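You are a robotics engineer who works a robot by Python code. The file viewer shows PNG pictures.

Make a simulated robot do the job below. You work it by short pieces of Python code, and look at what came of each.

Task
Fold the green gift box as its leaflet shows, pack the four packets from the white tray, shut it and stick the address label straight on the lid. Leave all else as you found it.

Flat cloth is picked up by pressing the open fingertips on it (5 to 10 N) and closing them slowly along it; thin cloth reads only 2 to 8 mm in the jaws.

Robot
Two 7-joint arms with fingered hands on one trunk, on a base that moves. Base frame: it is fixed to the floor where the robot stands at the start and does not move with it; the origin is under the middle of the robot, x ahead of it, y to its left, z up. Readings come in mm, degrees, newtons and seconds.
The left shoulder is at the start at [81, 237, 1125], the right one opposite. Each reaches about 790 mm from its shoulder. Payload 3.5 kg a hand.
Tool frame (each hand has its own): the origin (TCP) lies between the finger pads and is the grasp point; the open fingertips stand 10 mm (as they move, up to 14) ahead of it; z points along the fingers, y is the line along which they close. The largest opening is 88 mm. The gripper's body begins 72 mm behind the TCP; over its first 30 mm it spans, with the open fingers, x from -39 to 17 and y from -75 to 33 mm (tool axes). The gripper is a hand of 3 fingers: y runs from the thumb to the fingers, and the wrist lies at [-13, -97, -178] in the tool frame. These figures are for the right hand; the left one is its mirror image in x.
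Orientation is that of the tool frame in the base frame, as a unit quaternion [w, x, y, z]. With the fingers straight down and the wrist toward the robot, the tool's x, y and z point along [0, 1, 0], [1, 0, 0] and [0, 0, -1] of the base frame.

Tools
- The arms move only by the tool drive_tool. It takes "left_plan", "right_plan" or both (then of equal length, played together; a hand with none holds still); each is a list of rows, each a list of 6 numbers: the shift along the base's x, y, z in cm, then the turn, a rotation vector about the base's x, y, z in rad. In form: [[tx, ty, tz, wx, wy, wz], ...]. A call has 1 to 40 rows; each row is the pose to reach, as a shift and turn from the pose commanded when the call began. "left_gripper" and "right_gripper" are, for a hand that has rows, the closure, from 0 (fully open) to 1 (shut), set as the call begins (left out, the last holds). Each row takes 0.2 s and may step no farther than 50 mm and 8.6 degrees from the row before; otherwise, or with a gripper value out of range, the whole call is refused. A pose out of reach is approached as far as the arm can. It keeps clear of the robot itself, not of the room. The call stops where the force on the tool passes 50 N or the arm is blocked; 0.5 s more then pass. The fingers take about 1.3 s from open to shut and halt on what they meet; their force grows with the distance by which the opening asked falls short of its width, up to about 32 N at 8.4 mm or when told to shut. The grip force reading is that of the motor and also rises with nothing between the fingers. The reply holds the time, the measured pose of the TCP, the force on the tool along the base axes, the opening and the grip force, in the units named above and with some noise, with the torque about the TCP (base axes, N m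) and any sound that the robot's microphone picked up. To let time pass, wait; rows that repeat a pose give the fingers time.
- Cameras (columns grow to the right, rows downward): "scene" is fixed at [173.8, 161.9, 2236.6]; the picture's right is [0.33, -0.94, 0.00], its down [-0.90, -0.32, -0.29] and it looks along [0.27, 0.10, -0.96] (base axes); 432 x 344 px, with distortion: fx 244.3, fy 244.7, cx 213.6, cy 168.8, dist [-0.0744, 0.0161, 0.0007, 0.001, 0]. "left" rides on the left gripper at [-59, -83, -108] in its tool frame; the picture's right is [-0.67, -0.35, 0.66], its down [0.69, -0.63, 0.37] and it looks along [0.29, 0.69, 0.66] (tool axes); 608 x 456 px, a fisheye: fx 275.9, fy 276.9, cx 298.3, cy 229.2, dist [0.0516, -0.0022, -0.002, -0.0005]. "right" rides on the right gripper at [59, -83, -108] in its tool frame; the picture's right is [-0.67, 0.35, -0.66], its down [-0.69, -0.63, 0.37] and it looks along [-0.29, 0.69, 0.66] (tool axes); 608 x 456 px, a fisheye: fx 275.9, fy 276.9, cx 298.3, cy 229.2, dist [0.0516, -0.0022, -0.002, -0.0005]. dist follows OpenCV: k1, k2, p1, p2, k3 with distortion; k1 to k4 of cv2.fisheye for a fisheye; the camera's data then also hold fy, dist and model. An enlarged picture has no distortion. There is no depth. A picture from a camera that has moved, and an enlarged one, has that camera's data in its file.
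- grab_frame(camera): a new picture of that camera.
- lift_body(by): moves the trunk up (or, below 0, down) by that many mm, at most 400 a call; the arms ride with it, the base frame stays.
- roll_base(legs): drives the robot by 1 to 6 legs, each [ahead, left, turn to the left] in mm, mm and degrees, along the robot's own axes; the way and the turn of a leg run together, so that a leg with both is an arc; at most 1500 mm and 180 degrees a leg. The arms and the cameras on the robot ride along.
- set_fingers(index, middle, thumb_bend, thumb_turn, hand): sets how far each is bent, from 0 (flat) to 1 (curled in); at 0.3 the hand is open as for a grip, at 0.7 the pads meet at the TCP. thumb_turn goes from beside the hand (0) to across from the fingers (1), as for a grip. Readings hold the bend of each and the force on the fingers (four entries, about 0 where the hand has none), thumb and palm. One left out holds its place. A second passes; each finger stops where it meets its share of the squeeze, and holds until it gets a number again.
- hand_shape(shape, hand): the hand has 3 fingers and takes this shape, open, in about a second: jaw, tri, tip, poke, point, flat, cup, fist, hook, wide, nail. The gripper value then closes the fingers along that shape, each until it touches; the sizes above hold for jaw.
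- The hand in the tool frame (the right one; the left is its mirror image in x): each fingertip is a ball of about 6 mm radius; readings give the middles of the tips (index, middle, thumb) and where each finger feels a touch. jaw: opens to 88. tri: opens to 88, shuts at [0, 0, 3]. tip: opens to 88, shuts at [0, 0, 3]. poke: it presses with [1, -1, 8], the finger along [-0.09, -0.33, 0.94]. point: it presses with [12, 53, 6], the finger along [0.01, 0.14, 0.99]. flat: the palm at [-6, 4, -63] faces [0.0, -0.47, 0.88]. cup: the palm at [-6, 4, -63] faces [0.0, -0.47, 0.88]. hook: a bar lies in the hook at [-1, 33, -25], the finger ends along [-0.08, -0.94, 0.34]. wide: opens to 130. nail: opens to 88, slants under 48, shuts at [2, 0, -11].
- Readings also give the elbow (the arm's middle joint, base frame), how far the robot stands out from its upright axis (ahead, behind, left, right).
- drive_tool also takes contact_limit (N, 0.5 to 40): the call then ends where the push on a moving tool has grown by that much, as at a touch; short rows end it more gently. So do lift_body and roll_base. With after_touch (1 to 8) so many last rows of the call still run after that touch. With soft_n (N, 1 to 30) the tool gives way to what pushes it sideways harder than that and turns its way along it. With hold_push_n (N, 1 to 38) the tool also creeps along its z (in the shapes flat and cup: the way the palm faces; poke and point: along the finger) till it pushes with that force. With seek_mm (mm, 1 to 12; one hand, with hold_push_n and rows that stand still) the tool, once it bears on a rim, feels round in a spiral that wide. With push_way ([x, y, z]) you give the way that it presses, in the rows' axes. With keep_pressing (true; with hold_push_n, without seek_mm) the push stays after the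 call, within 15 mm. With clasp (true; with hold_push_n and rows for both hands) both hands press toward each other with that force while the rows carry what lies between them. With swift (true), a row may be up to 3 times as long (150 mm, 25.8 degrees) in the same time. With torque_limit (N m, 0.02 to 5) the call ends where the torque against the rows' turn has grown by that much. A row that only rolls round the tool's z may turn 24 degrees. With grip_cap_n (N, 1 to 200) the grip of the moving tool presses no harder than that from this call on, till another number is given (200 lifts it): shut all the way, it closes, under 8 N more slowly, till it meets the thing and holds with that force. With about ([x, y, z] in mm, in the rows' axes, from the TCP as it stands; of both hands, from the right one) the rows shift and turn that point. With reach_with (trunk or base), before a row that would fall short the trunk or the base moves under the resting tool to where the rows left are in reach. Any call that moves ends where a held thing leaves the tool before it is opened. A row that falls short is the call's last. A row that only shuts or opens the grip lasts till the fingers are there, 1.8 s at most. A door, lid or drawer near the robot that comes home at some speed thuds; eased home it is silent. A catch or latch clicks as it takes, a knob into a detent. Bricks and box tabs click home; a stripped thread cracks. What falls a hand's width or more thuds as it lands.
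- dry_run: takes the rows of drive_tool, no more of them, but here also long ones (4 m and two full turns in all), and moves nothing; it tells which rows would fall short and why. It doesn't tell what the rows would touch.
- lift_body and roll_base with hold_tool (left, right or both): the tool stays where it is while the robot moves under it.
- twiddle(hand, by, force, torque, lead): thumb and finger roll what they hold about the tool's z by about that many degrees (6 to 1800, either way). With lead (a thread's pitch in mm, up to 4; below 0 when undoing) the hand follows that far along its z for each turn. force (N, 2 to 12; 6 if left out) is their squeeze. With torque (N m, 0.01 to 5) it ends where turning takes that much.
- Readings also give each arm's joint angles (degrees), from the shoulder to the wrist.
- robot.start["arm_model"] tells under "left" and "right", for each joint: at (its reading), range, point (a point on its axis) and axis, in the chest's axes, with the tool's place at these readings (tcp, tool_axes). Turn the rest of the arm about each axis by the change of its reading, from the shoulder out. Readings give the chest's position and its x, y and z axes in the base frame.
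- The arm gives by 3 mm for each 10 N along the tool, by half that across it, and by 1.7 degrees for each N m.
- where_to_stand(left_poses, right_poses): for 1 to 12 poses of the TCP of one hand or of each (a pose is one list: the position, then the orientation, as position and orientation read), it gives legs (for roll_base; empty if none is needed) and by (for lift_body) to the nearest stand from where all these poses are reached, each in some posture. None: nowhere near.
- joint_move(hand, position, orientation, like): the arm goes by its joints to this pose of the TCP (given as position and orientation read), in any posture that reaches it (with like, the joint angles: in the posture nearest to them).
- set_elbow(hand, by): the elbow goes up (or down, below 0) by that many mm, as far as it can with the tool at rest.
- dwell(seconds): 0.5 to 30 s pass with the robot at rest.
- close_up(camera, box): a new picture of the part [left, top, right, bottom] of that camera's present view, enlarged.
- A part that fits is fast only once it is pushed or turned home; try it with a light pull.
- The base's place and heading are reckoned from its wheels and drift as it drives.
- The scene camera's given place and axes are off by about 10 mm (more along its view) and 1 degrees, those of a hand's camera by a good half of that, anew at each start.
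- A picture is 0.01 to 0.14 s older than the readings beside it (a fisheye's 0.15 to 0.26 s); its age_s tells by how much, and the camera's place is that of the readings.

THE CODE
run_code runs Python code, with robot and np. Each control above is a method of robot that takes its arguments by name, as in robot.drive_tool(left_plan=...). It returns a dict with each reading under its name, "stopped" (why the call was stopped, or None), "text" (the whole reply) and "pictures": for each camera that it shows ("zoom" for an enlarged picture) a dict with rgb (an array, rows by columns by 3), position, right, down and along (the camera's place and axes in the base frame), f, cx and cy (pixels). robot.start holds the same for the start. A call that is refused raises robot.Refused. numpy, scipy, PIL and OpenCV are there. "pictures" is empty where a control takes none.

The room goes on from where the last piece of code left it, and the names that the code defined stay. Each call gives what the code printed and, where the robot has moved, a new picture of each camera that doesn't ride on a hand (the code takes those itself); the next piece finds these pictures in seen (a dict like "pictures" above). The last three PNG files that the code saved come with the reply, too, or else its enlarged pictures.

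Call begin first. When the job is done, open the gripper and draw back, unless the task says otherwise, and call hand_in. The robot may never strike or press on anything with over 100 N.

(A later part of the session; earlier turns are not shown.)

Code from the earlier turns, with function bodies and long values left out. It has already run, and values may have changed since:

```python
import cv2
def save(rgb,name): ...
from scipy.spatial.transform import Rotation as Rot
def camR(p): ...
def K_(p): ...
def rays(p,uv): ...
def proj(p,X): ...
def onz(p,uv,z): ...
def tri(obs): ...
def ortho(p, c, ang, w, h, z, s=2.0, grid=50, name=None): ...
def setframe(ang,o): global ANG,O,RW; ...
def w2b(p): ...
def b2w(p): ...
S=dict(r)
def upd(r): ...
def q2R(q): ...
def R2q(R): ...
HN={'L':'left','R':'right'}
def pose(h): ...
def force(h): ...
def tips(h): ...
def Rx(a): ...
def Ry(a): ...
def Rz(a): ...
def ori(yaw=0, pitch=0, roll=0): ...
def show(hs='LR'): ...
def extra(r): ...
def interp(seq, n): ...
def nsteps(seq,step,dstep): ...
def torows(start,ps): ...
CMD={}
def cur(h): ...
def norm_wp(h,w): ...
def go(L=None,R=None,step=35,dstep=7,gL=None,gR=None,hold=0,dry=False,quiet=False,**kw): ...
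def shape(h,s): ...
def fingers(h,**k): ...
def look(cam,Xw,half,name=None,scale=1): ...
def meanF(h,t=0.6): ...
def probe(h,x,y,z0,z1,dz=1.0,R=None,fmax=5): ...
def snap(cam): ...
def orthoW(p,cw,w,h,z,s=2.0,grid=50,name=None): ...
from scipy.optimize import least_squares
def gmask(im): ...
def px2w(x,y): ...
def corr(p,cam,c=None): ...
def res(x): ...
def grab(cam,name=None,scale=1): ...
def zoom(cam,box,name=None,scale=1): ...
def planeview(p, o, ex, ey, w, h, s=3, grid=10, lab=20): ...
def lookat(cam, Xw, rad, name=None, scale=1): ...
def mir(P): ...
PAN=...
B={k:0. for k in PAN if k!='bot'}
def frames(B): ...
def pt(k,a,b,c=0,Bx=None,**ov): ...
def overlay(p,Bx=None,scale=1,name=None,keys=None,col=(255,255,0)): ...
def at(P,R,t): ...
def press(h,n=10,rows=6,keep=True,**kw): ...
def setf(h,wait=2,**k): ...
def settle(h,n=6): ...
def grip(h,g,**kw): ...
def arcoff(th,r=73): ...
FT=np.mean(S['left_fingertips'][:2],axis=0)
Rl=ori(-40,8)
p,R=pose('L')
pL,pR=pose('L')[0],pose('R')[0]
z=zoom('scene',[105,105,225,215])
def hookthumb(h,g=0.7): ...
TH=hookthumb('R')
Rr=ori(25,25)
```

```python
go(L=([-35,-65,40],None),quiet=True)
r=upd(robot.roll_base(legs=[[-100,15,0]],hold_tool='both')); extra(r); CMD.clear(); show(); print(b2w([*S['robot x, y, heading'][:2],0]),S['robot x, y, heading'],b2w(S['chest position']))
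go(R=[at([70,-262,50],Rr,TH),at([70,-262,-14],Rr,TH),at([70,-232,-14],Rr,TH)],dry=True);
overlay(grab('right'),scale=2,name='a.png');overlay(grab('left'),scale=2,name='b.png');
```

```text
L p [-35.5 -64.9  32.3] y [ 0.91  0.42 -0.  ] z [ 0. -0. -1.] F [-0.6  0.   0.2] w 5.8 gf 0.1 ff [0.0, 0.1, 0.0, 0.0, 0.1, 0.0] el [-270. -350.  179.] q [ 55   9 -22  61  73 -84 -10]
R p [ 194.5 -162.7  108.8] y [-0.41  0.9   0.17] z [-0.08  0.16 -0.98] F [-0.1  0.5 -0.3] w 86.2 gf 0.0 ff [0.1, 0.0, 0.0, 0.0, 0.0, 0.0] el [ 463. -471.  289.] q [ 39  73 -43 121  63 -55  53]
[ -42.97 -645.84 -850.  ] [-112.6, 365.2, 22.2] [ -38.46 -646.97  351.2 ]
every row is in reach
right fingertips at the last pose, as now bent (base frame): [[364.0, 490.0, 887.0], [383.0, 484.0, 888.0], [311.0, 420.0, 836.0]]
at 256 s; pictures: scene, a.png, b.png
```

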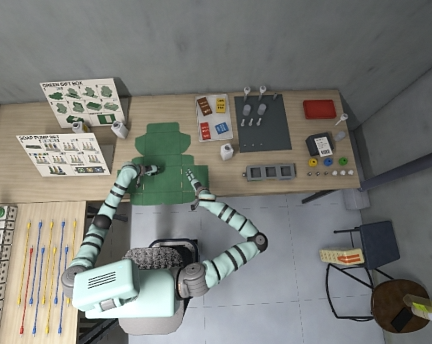

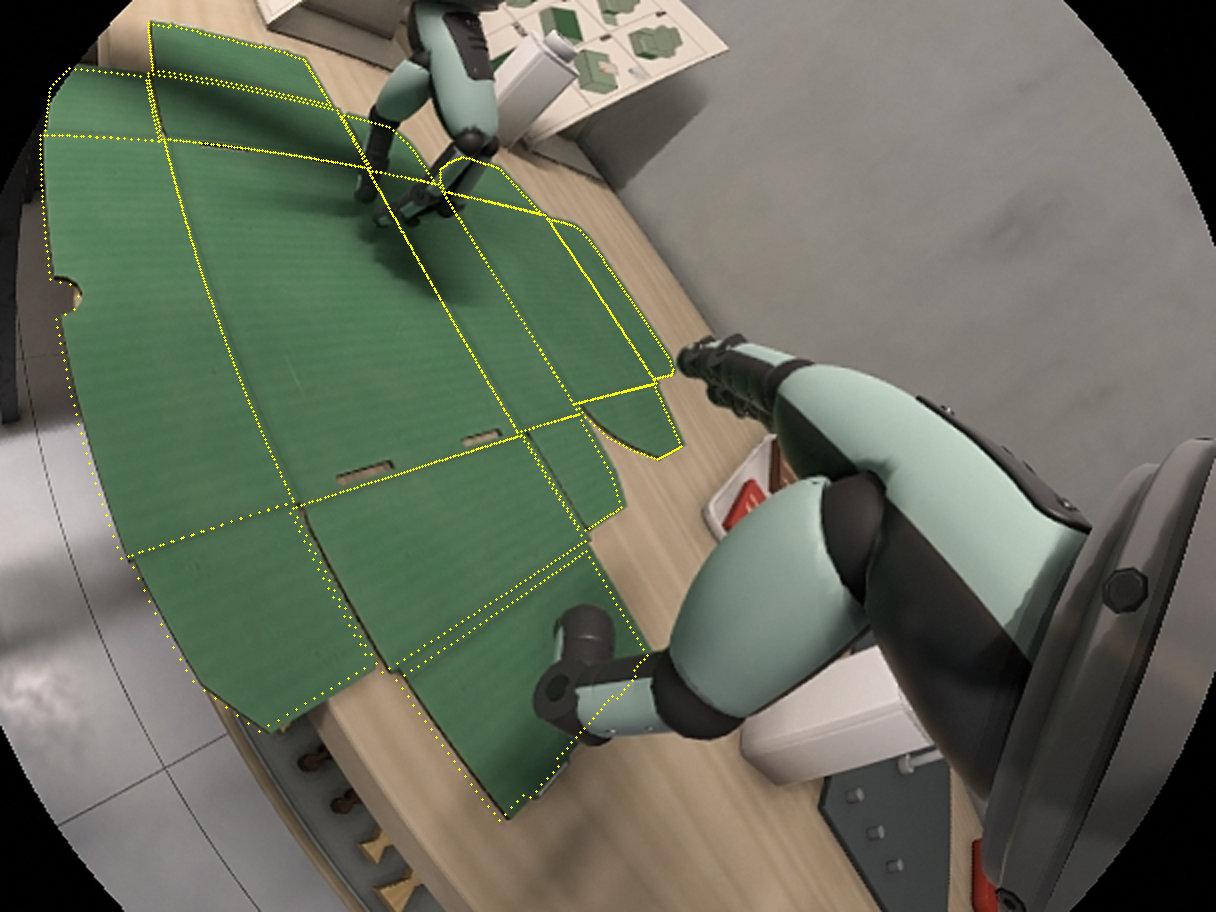

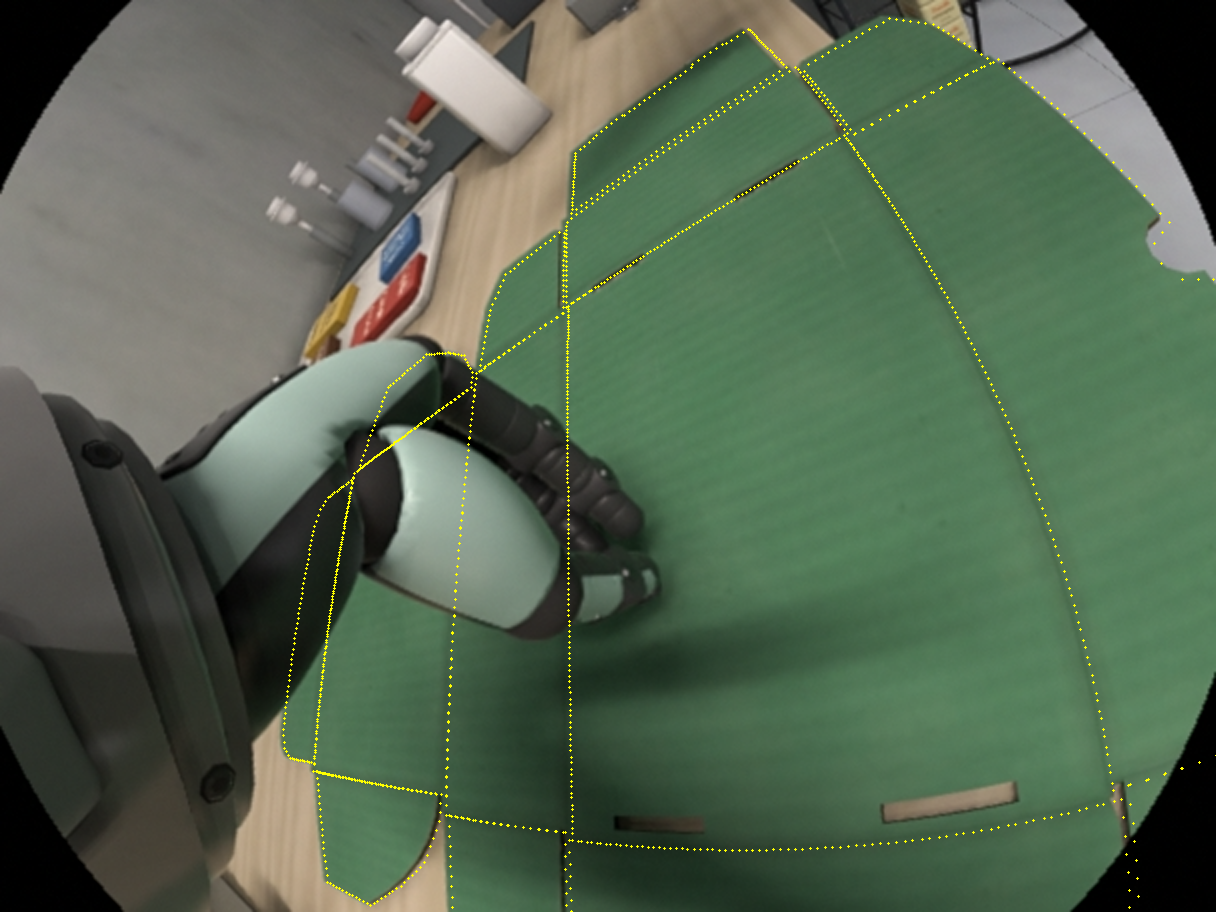

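```python
go(L=([-25,-85,35],ori(-80,-1.5)),gL=0,hold=3,quiet=True); settle('L')
go(L=([-25,-85,15],None),step=10,quiet=True); press('L',15,8)
Rr=ori(5,25)
go(R=[at([70,-264,60],Rr,TH),at([70,-264,-14],Rr,TH)],quiet=True)
go(R=at([70,-229,-13],Rr,TH),step=8,hold=1,quiet=True); print(tips('R')[2],force('R'))
lookat('right',tips('R')[2],70,'a.png')
def wp(k,a,b,th,off=-7.5): return pt(k,a,b,off,**{k:th})
prev=-5
for a1 in (5,15,30,50,70):
    go(R=[at(wp('f',70,-137,a),Rr,TH) for a in np.linspace(prev,a1,4)[1:]],step=5,hold=3,quiet=True); prev=a1
    print(a1,tips('R')[2],force('R'),force('L'),S['right_finger forces'],S['right_fingertips'][2])
B['f']=70
overlay(grab('right'),scale=2,name='b.png');overlay(grab('left'),scale=2,name='c.png');
```

```text
L tips [[-4.5, 49.1, 1.9], [9.1, 49.6, 2.9], [0.4, -51.2, 1.2]] [0.32, 0.3, 0.35, 0.97] 79.9
  > left joints allow a turn about the tool's z of: [20.0, -110.0]
L p [-25.1 -86.4  10.8] y [0.98 0.18 0.01] z [ 0.    0.01 -1.  ] F [-3.3 -1.  14.9] w 79.9 gf 0.1 ff [0.0, 15.3, 0.0, 0.1, 0.0, 0.1] el [-261. -344.  182.] q [ 56   8 -25  55  83 -85 -27]
[  71.67 -227.82  -11.14] [-0.25 -0.87  0.4 ]
5 [  70.49 -228.67   -2.05] [ 0.1  0.5 -2.2] [-2.47 -1.24 14.6 ] [0.0, 0.0, 0.0, 0.0, 1.7, 0.0] [1.4, -20.2, -11.1]
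15 [  70.78 -229.09    7.89] [ 1.6  1.5 -4.4] [-2.42 -2.68 15.2 ] [0.0, 0.0, 0.0, 0.0, 3.5, 0.0] [1.1, -21.3, -10.1]
30 [  71.4  -225.87   21.42] [-0.78  0.22 -3.9 ] [-2.79 -2.52 16.6 ] [0.1, 0.0, 0.0, 0.0, 4.4, 0.0] [1.5, -22.0, -10.5]
50 [  73.36 -216.47   37.3 ] [ 1.01 -4.32 -5.2 ] [-2.6  1.3 14.9] [0.0, 0.0, 0.0, 0.0, 5.3, 0.0] [0.9, -25.9, -9.0]
70 [  73.18 -200.84   51.3 ] [ 1.68 -2.98 -3.8 ] [-1.12  1.99 14.6 ] [0.0, 0.0, 0.0, 0.0, 4.5, 0.1] [0.9, -25.9, -9.0]
at 277 s; pictures: scene, a.png, b.png, c.png
```

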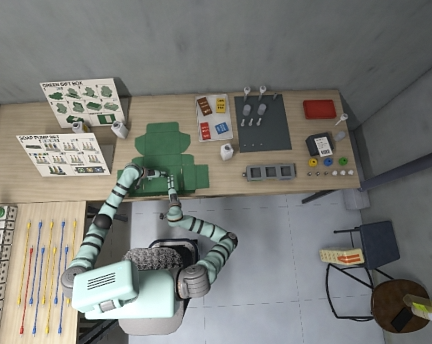

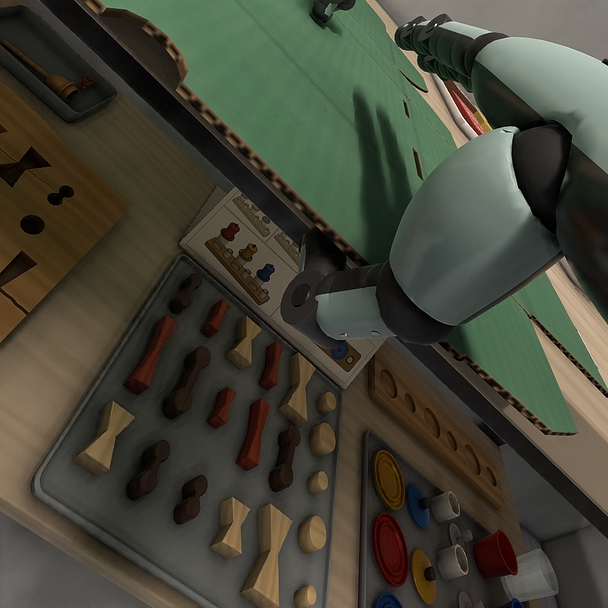

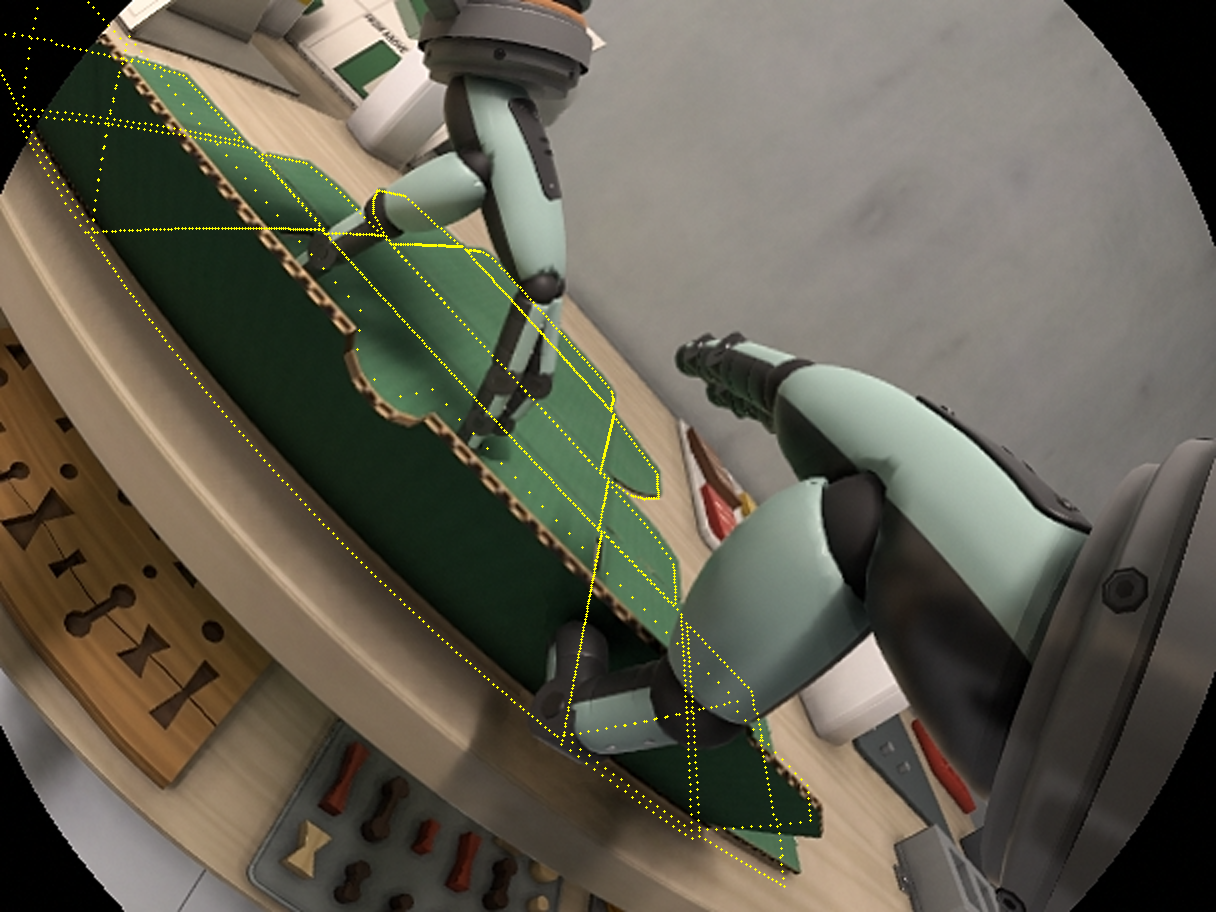

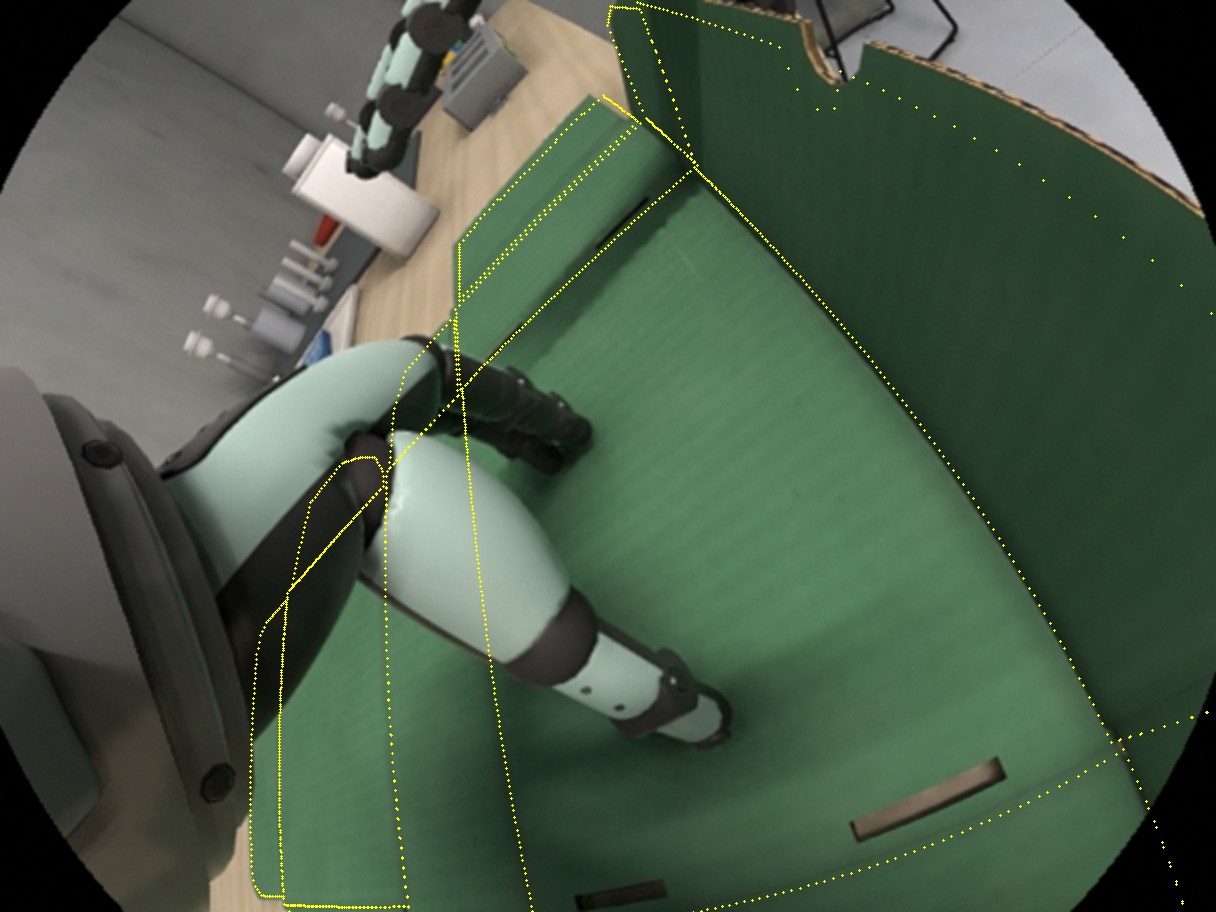

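```python
from matplotlib.path import Path as MPath
```

```text
Traceback (most recent call last):
  File "code34", line 2, in <module>
    from matplotlib.path import Path as MPath
ModuleNotFoundError: No module named 'matplotlib'
at 277 s; pictures: none, as the robot has not moved
```

```python
from scipy.ndimage import map_coordinates, gaussian_filter
def inpoly(poly,q):
    P=np.array(poly,float); x,y=q[:,0],q[:,1]; ins=np.zeros(len(q),bool)
    for (x0,y0),(x1,y1) in zip(P,np.roll(P,-1,0)):
        if y0!=y1: ins^=((y0>y)!=(y1>y))&(x<(x1-x0)*(y-y0)/(y1-y0)+x0)
    return ins
SAMP=[]
for k,(_,_,_,poly) in PAN.items():
    P=np.array(poly,float)
    for a,b in zip(P,np.roll(P,-1,0)):
        L=np.linalg.norm(b-a)
        if L<8: continue
        n=max(1,int(L/7))
        for t in (np.arange(n)+0.5)/n: SAMP.append((k,*(a+(b-a)*t),*((b-a)/L)))
for s in (1,-1):
    for t in (1,-1):
        for y in np.linspace(28,53,4): SAMP.append(('bot',s*109,t*y,0,1))
SK=np.array([s[0] for s in SAMP]); SP=np.array([[s[1],s[2],0] for s in SAMP],float); SD=np.array([[s[3],s[4],0] for s in SAMP],float)
def wpts(Bx,off=None):
    T=frames(Bx); X=np.zeros_like(SP); D=np.zeros_like(SP); N=np.zeros_like(SP)
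    for k in PAN:
        m=SK==k; R,t=T[k]; X[m]=SP[m]@R.T+t; D[m]=SD[m]@R.T; N[m]=R[:,2]
    return X,D,N,T
def visible(X,T,cw):
    vis=np.ones(len(X),bool); d=X-cw
    for k,(_,_,_,poly) in PAN.items():
        R,t=T[k]; n=R[:,2]; den=d@n; s=((t-cw)@n)/np.where(abs(den)<1e-6,1e-6,den)
        q=((cw+d*s[:,None])-t)@R
        vis&=~((s>0)&((1-s)*np.linalg.norm(d,axis=1)>7)&(SK!=k)&inpoly(poly,q[:,:2]))
    return vis
def fit(pics,keys,B0=None,srs=(12,8,5,3,2),verbose=True,only=None,prior=0.02):
    Bx=dict(B if B0 is None else B0); x00=np.array([Bx[k] for k in keys])
    pre=[]
    for p in pics:
        f=p['rgb'].astype(np.float32)+8; lg=np.log(f)
        g=lg[...,1]-lg[...,0]; I=lg[...,1]
        pre.append((gaussian_filter(g,0.7),gaussian_filter(I,0.7)))
    for sr in srs:
        X,D,N,T=wpts(Bx); M=[]
        for p,(g,I) in zip(pics,pre):
            cw=b2w(p['position']); vis=visible(X,T,cw)
            if only: vis&=np.isin(SK,only)
            sg=np.sign(((cw-X)*N).sum(1)); Xs=X+N*sg[:,None]*1.5
            Xb=w2b(Xs); vis&=((Xb-p['position'])@p['along'])>0.35*np.linalg.norm(Xb-p['position'],axis=1)
            uv=proj(p,Xb); t=proj(p,w2b(Xs+D))-uv; t/=np.linalg.norm(t,axis=1,keepdims=True)+1e-9; n=np.c_[-t[:,1],t[:,0]]
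            H,W=g.shape; vis&=(uv[:,0]>3)&(uv[:,0]<W-4)&(uv[:,1]>3)&(uv[:,1]<H-4)
            i=np.where(vis)[0]
            if not len(i): continue
            ppm=p['f']/np.linalg.norm(Xs[i]-cw,axis=1)
            ss=np.linspace(-1,1,41)[None,:]*np.maximum(sr*ppm,2.0)[:,None]
            def smp(im,o,tt=0): 
                q=uv[i][:,None,:]+n[i][:,None,:]*(ss+o)[...,None]+t[i][:,None,:]*tt
                return map_coordinates(im,[q[...,1],q[...,0]],order=1,mode='nearest')
            ga=sum(smp(g,1.0,tt) for tt in(-2,0,2))/3; gb=sum(smp(g,-1.0,tt) for tt in(-2,0,2))/3
            Ia=sum(smp(I,1.0,tt) for tt in(-2,0,2))/3; Ib=sum(smp(I,-1.0,tt) for tt in(-2,0,2))/3
            gm=np.maximum(smp(g,2.5),smp(g,-2.5))
            sc=(abs(ga-gb)+0.6*abs(Ia-Ib))*(gm>0.3)*(1-0.35*np.linspace(-1,1,41)[None,:]**2)
            j=sc.argmax(1); best=sc.max(1); ok=(best>0.06)&(j>0)&(j<40)
            M.append((p,i[ok],(uv[i]+n[i]*ss[np.arange(len(i)),j][:,None])[ok],n[i][ok],sg[i][ok],ppm[ok],np.minimum(best[ok]/0.2,1)))
        def rs(x):
            Bq=dict(Bx); Bq.update(zip(keys,x)); X,_,N,_=wpts(Bq); out=[(x-x00)*prior]
            for p,i,q,n,sg,ppm,w in M: out.append(((proj(p,w2b(X[i]+N[i]*sg[:,None]*1.5))-q)*n).sum(1)/ppm*w)
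            return np.concatenate(out)
        so=least_squares(rs,[Bx[k] for k in keys],loss='cauchy',f_scale=max(sr/4,0.7)); Bx.update(zip(keys,map(float,so.x)))
    if verbose: print({k:round(Bx[k],1) for k in keys},'n',len(so.fun),'med',np.median(abs(so.fun)).round(2))
    return Bx
def ov(p,Bx=None,scale=1,col=(255,255,0)):
    im=p['rgb'].copy()
    if scale!=1: im=cv2.resize(im,None,fx=scale,fy=scale,interpolation=cv2.INTER_CUBIC)
    X,D,N,T=wpts(B if Bx is None else Bx); cw=b2w(p['position']); vis=visible(X,T,cw); sg=np.sign(((cw-X)*N).sum(1)); Xb=w2b(X+N*sg[:,None]*1.5)
    vis&=((Xb-p['position'])@p['along'])>10
    for a,b in (proj(p,Xb[vis])+0.5)*scale-0.5:
        if 0<=a<im.shape[1] and 0<=b<im.shape[0]: cv2.circle(im,(int(round(a)),int(round(b))),1,col,-1)
    return im
def three(keys=None,rad=300,cen=None,**kw):
    global PICS
    c=np.array([B['x'],B['y'],40]) if cen is None else cen
    PICS=[lookat('scene',c,rad),grab('left'),grab('right')]
    if keys: B.update(fit(PICS,keys,**kw))
    redraw()
def redraw():
    save(ov(PICS[0],scale=2.3),'a.png'); save(ov(PICS[1],scale=1.7),'b.png'); save(ov(PICS[2],scale=1.7),'c.png')
B['f']=64
PICS=[lookat('scene',[0,-50,0],300),grab('left'),grab('right')]; B.update(fit(PICS,['x','y','yaw','f']))
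go(R=at([70,-250,45],Rr,TH),step=8,quiet=True); go(R=at([120,-260,110],ori(20,15),TH),quiet=True)
B['f']=35
three(['x','y','yaw','f'],srs=(20,12,8,5,3,2))
```

```text
{'x': 2.3, 'y': -90.2, 'yaw': 0.8, 'f': 62.0} n 1024 med 0.65
{'x': 1.3, 'y': -90.5, 'yaw': 0.7, 'f': 39.9} n 1100 med 0.53
at 284 s; pictures: scene, a.png, b.png, c.png
```

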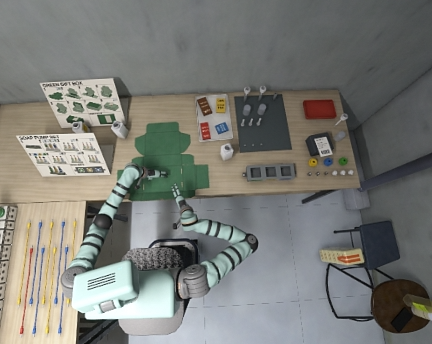

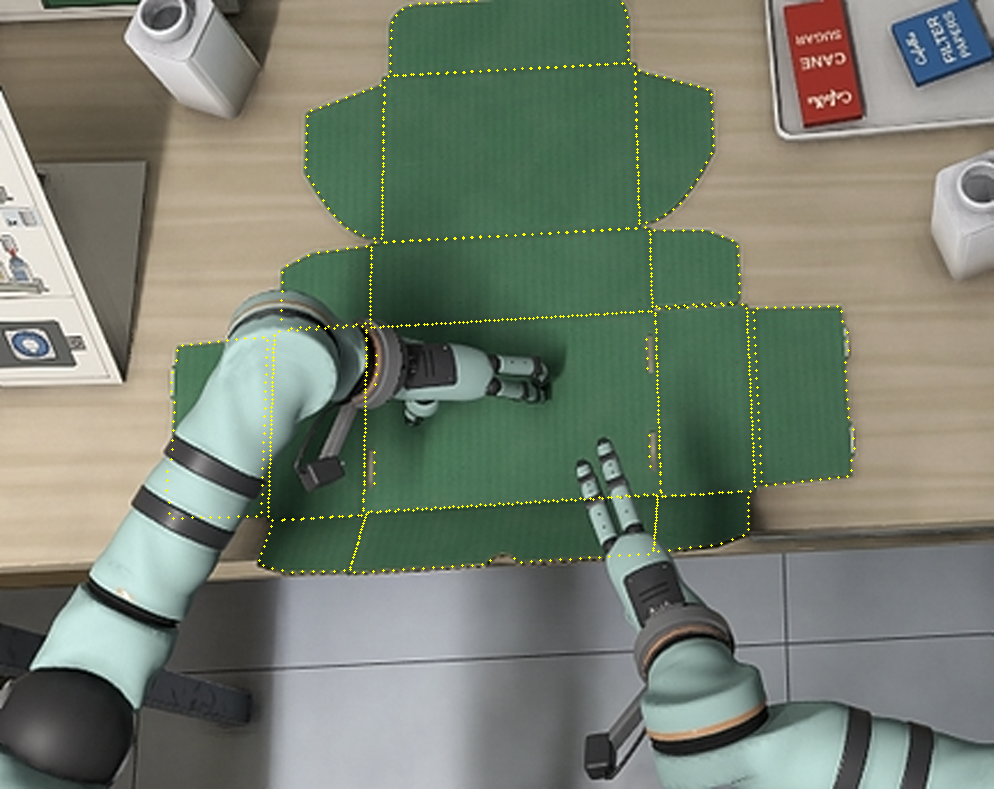

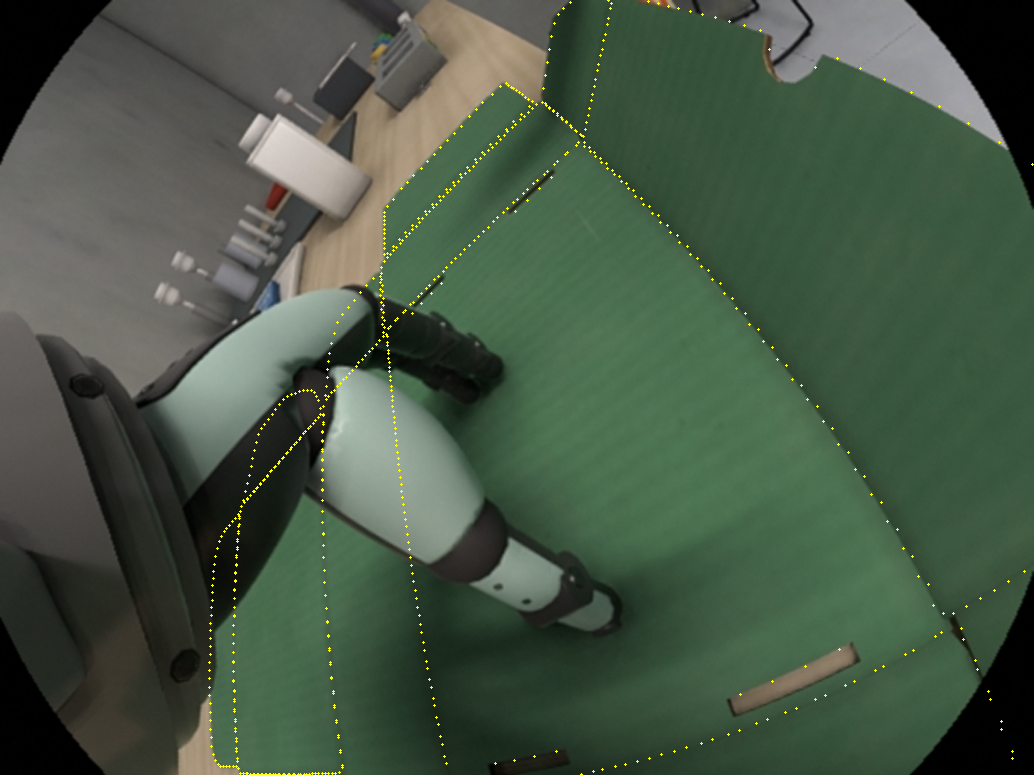

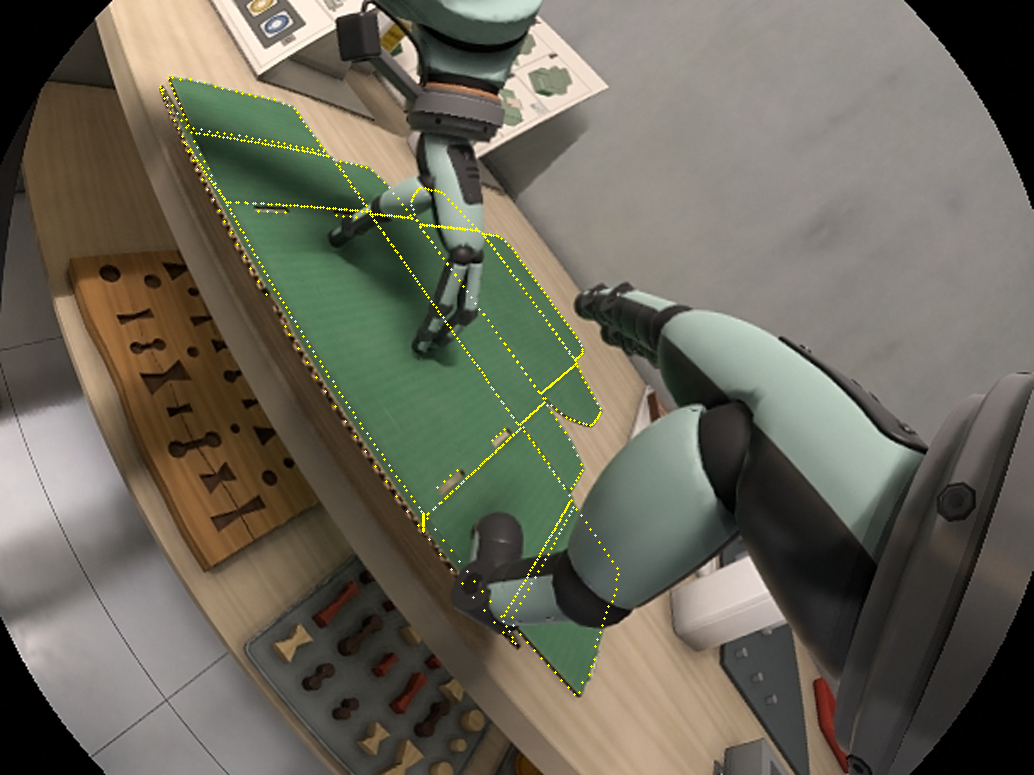

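```python
go(L=([-25,-85,110],None),quiet=True)
shape('R','jaw')
go(L=([-225,0,100],ori(0)),R=([228,5,100],ori(0)),gL=0.93,gR=0.93,quiet=True); settle('L'); settle('R')
go(L=([-225,2,14],None),R=([228,6,14],None),step=14,quiet=True)
r=upd(robot.drive_tool(left_plan=[[0]*6]*8,right_plan=[[0]*6]*8,hold_push_n=2.5)); CMD.clear(); show()
pL,pR=pose('L')[0],pose('R')[0]
go(L=([-225,-75,pL[2]],None),R=([228,-75,pR[2]],None),step=6,hold_push_n=2,hold=2)
go(L=([-225,-70,110],None),R=([228,-70,110],None),quiet=True)
go(L=([-150,-180,150],ori(-30)),R=([200,-150,150],ori(30)),quiet=True)
B['y']=-162;B['yaw']=0
three(['x','y','yaw','f'])
```

```text
L tips [[-4.8, 8.3, 2.5], [8.8, 9.5, 3.5], [0.4, -10.2, 1.6]] [0.68, 0.68, 0.67, 1.0] 7.5
R tips [[4.7, 8.1, 2.7], [-9.2, 9.2, 3.9], [-0.2, -10.1, 1.9]] [0.68, 0.66, 0.67, 1.0] 5.4
L p [-222.9   -1.8   10.6] y [-0.01  1.    0.  ] z [ 0.  0. -1.] F [-0.6 -0.6  2.8] w 5.2 gf 0.0 ff [0.0, 0.2, 0.0, 0.1, 3.0, 0.1] el [-351. -361.  172.] q [ 49  25 -28  67  44 -77  53]
R p [229.2   4.7  10.2] y [ 0.  1. -0.] z [ 0. -0. -1.] F [0.2 0.4 2.3] w 8.2 gf 0.1 ff [0.9, 0.1, 0.1, 0.0, 1.0, 0.0] el [ 337. -361.  226.] q [ 55  40 -46  64  60 -62  49]
  > left joints allow a turn about the tool's z of: [110.0, -110.0]
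  > right joints allow a turn about the tool's z of: [110.0, -100.0]
L p [-224.3  -75.3   11.1] y [-0.01  1.   -0.  ] z [ 0. -0. -1.] F [-0.5  0.2  5. ] w 4.6 gf 0.0 ff [0.1, 0.0, 0.1, 0.0, 3.8, 0.1] el [-386. -415.  137.] q [ 37  28 -26  90  45 -89  62]
R p [227.4 -75.3   8.7] y [ 0.  1. -0.] z [ 0. -0. -1.] F [-0.1  0.   1.5] w 5.4 gf 0.0 ff [1.1, 0.0, 0.0, 0.0, 0.9, 0.0] el [ 396. -416.  212.] q [ 43  50 -44  90  56 -71  64]
{'x': -0.2, 'y': -163.3, 'yaw': -0.3, 'f': 40.0} n 1277 med 0.78
at 303 s; pictures: scene, a.png, b.png, c.png
```

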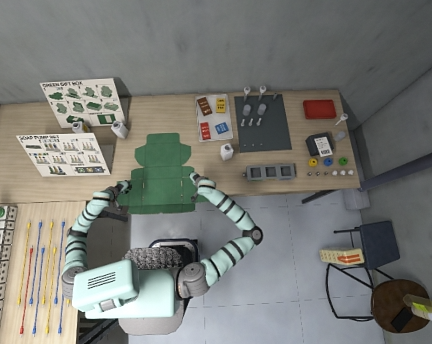

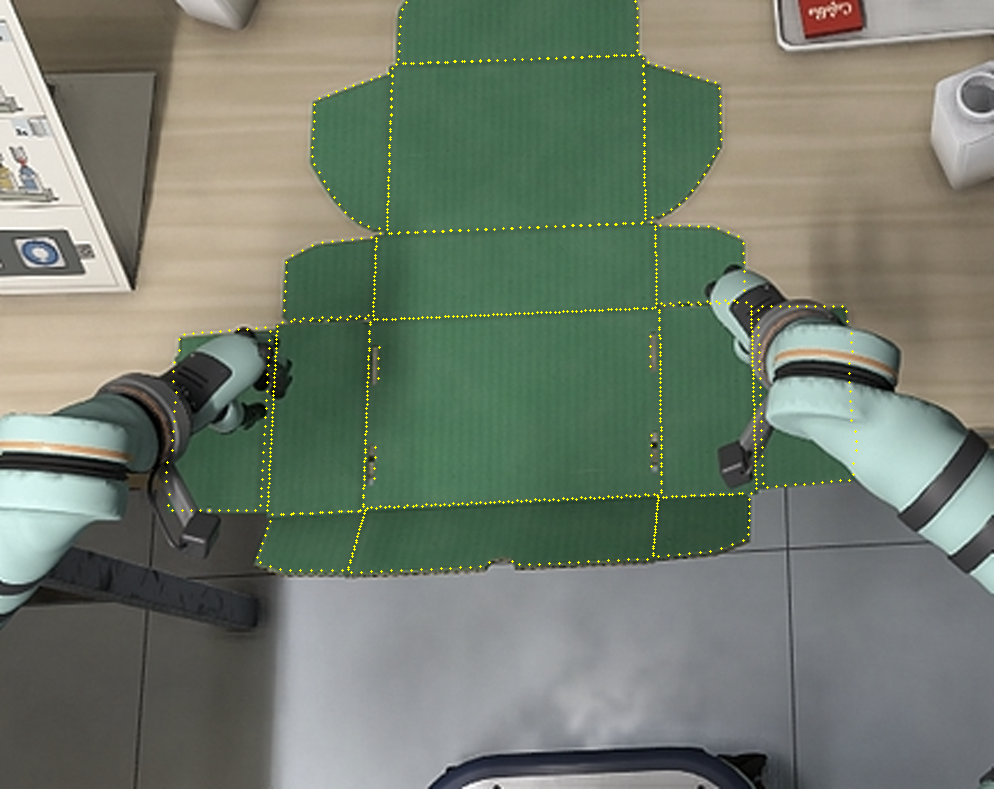

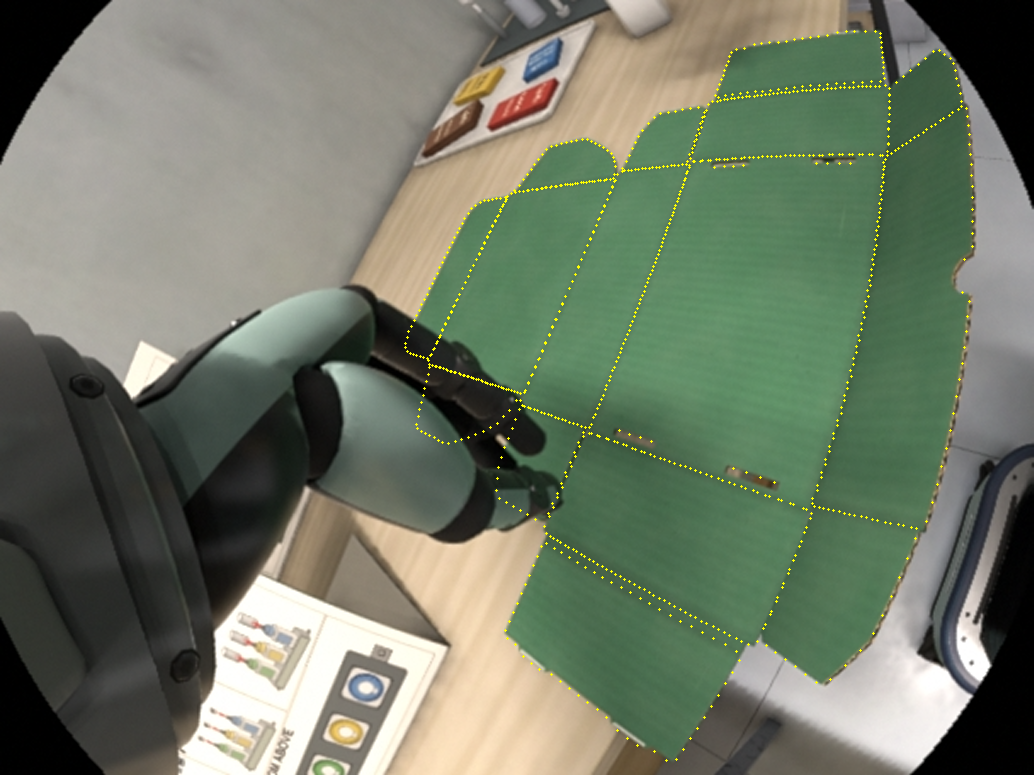

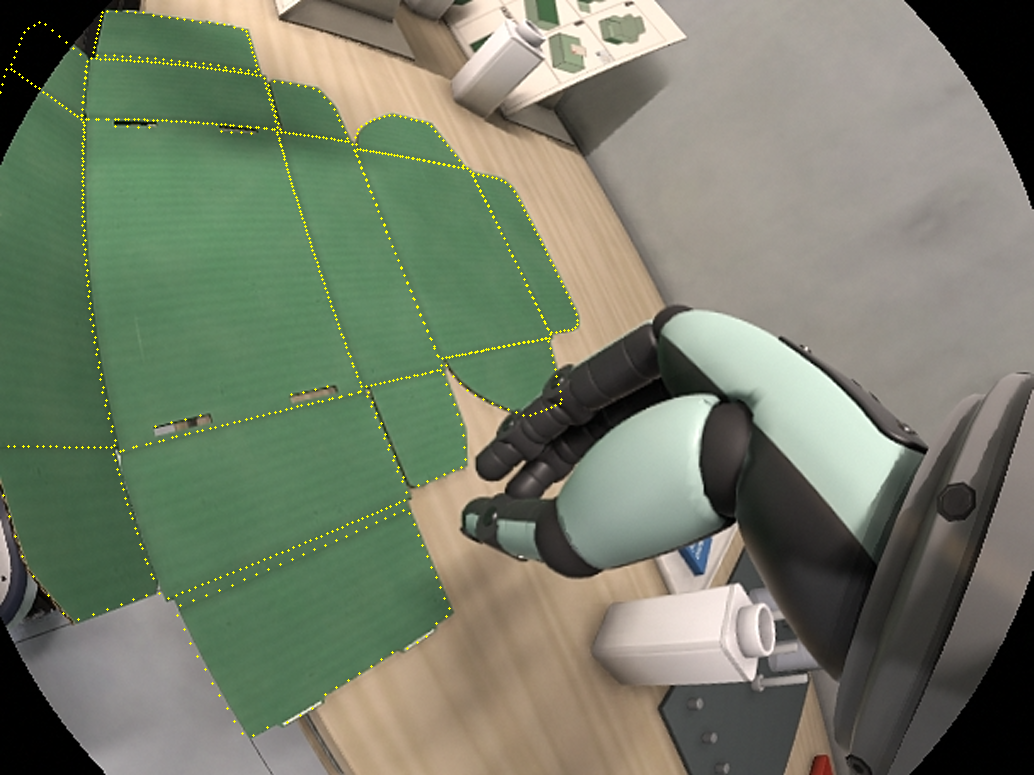

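```python
def armchain(h):
    m=robot.start['arm_model'][HN[h]]
    return np.array(m['at']),np.array(m['range']),np.array(m['point']),np.array(m['axis']),np.array(m['tcp']),np.array(m['tool_axes']).T
AM={h:armchain(h) for h in 'LR'}
def chest(): return b2w(S['chest position']), RW.T@np.array(S['chest axes']).T
def fk(h,q,ch=None):
    a0,_,P,A,tcp,TA=AM[h]; c,Rc=chest() if ch is None else ch
    R=Rc.copy(); t=c.copy(); J=[]; AX=[]
    for i in range(7):
        J.append(R@P[i]+t); AX.append(R@A[i])
        Rl=Rot.from_rotvec(np.radians(q[i]-a0[i])*A[i]/np.linalg.norm(A[i])).as_matrix(); t=t+R@(P[i]-Rl@P[i]); R=R@Rl
    return R@tcp+t,R@TA,np.array(J),np.array(AX)
def ik(h,p,Rt,q0=None,ch=None,it=60):
    q=np.array(S[HN[h]+'_joint angles'] if q0 is None else q0,float); rg=AM[h][1]; mid=rg.mean(1); hw=(rg[:,1]-rg[:,0])/2
    for i in range(it):
        x,R,J,A=fk(h,q,ch); e=np.r_[p-x,200*Rot.from_matrix(Rt@R.T).as_rotvec()]
        if np.linalg.norm(e)<0.3 and i>3: break
        Jm=np.vstack([np.cross(A,x-J).T,200*A.T]); n=np.linalg.norm(e); e*=min(1,60/n)
        w=np.ones(7)
        for _ in range(2):
            Jw=Jm*w; dq=np.degrees(w*(Jw.T@np.linalg.solve(Jw@Jw.T+100*np.eye(6),e))); hit=((q+dq)<rg[:,0])|((q+dq)>rg[:,1])
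            if not hit.any(): break
            w[hit]=0
        q=np.clip(q+dq,rg[:,0],rg[:,1])
    x,R,J,A=fk(h,q,ch)
    return q,np.linalg.norm(p-x),np.degrees(Rot.from_matrix(Rt@R.T).magnitude()),J
for h in 'LR':
    x,R,J,A=fk(h,S[HN[h]+'_joint angles']); print(x,pose(h)[0],J[1],J[3],J[5],np.linalg.norm(J[3]-J[1]),np.linalg.norm(J[5]-J[3]))
TH=np.array([1.4,-20.2,-11.1])
def backpose(th,roll,u=157,v=243,off=-8): return at(pt('lR',u,v,off,b=th),Rx(roll)@ori(75,15),TH)
c,Rc=chest()
for dv in (0,60,120):
    q=None
    for th,rl in ((8,0),(30,15),(60,40),(90,60),(110,75)):
        p,R=backpose(th,rl); q,e,er,J=ik('R',p,R,q,(c+[0,dv,0],Rc)); print(dv,th,q.round(0),round(e),round(er),J[3].round(0),J[5].round(0))
```

```text
[-149.4  -180.9   151.99] [-146.96 -178.34  148.  ] [-278.99 -594.04  354.77] [-395.68 -393.68  160.49] [-208.16 -257.71  330.43] 302.50311972369724 287.27716242349555
[ 198.62 -152.77  152.11] [ 199.14 -150.8   149.9 ] [ 198.58 -598.02  355.61] [ 448.09 -441.9   285.61] [ 258.04 -230.88  329.64] 302.53303684876323 287.38135146734146
Traceback (most recent call last):
  File "code37", line 36, in <module>
    p,R=backpose(th,rl); q,e,er,J=ik('R',p,R,q,(c+[0,dv,0],Rc)); print(dv,th,q.round(0),round(e),round(er),J[3].round(0),J[5].round(0))
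        ~~~~~~~~^^^^^^^
  File "code37", line 31, in backpose
    def backpose(th,roll,u=157,v=243,off=-8): return at(pt('lR',u,v,off,b=th),Rx(roll)@ori(75,15),TH)
                                                        ~~^^^^^^^^^^^^^^^^^^^
TypeError: pt() got multiple values for argument 'b'
at 303 s; pictures: none, as the robot has not moved
```

```python
def pt(k_,a_,b_,c_=0,Bx=None,**ov_):
    Bx=dict(B if Bx is None else Bx); Bx.update(ov_); R,t=frames(Bx)[k_]; return R@np.array([a_,b_,c_],float)+t
for dv in (0,60,120):
    q=None
    for th,rl in ((8,0),(30,15),(60,40),(90,60),(110,75)):
        p,R=backpose(th,rl); q,e,er,J=ik('R',p,R,q,(c+[0,dv,0],Rc)); print(dv,th,q.round(0),round(e),round(er),J[3].round(0),J[5].round(0))
go(R=[([200,60,60],ori(75,15))]+[backpose(*a) for a in ((8,0),(30,15),(60,40),(90,60),(110,75))],dry=True);
```

```text
0 8 [ 71.  37. -76.  41. 151. -43. -74.] 67 16 [ 298. -322.  275.] [246. -55. 181.]
0 30 [ 76.  26. -67.  14. 162. -66. -89.] 19 5 [ 239. -303.  287.] [265. -26. 214.]
0 60 [  64.   53.  -62.   70.  151.  -32. -104.] 0 0 [ 380. -364.  289.] [ 275. -101.  239.]
0 90 [  42.   63.  -45.  101.  142.  -12. -125.] 0 0 [ 438. -444.  254.] [ 274. -210.  224.]
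0 110 [  18.   53.  -26.  112.  136.  -14. -143.] 0 0 [ 429. -520.  174.] [ 274. -278.  181.]
60 8 [ 68.  34. -67.  33. 151. -60. -72.] 29 8 [ 286. -263.  260.] [262.   9. 170.]
60 30 [ 68.  40. -63.  43. 151. -59. -79.] 0 0 [ 316. -269.  275.] [275.   8. 210.]
60 60 [ 55.  62. -57.  90. 135. -24. -92.] 0 0 [ 420. -344.  285.] [ 275. -101.  239.]
60 90 [  33.   69.  -42.  115.  123.   -5. -110.] 0 0 [ 462. -425.  259.] [ 274. -210.  224.]
60 110 [   6.   52.  -18.  123.  116.  -16. -127.] 0 0 [ 430. -518.  158.] [ 274. -278.  181.]
120 8 [ 59.  29. -32.  34. 125. -80. -62.] 0 0 [ 282. -218.  222.] [275.  62. 158.]
120 30 [ 47.  41. -30.  71. 116. -66. -56.] 0 0 [ 355. -268.  204.] [275.   8. 210.]
120 60 [ 29.  50. -21. 104. 100. -46. -61.] 0 0 [ 411. -348.  183.] [ 275. -101.  239.]
120 90 [  8.  51. -12. 127.  88. -32. -75.] 0 0 [ 428. -444.  157.] [ 274. -210.  224.]
120 110 [  -8.   46.  -10.  133.  107.  -22. -120.] 0 0 [ 414. -525.  140.] [ 274. -278.  181.]
right hand would fall short: row 6, 7, 8, 9, 10, 11, 12, 13 (row 6: the arm is stretched; short by 22.0 mm and 5.0 degrees; another posture of the arm reaches the last pose; with reach_with the robot looks for a place from which the rows are in reach)
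right fingertips at the last pose, as now bent (base frame): [[429.0, 411.0, 1013.0], [433.0, 409.0, 1026.0], [440.0, 395.0, 1012.0]]
at 303 s; pictures: scene
```

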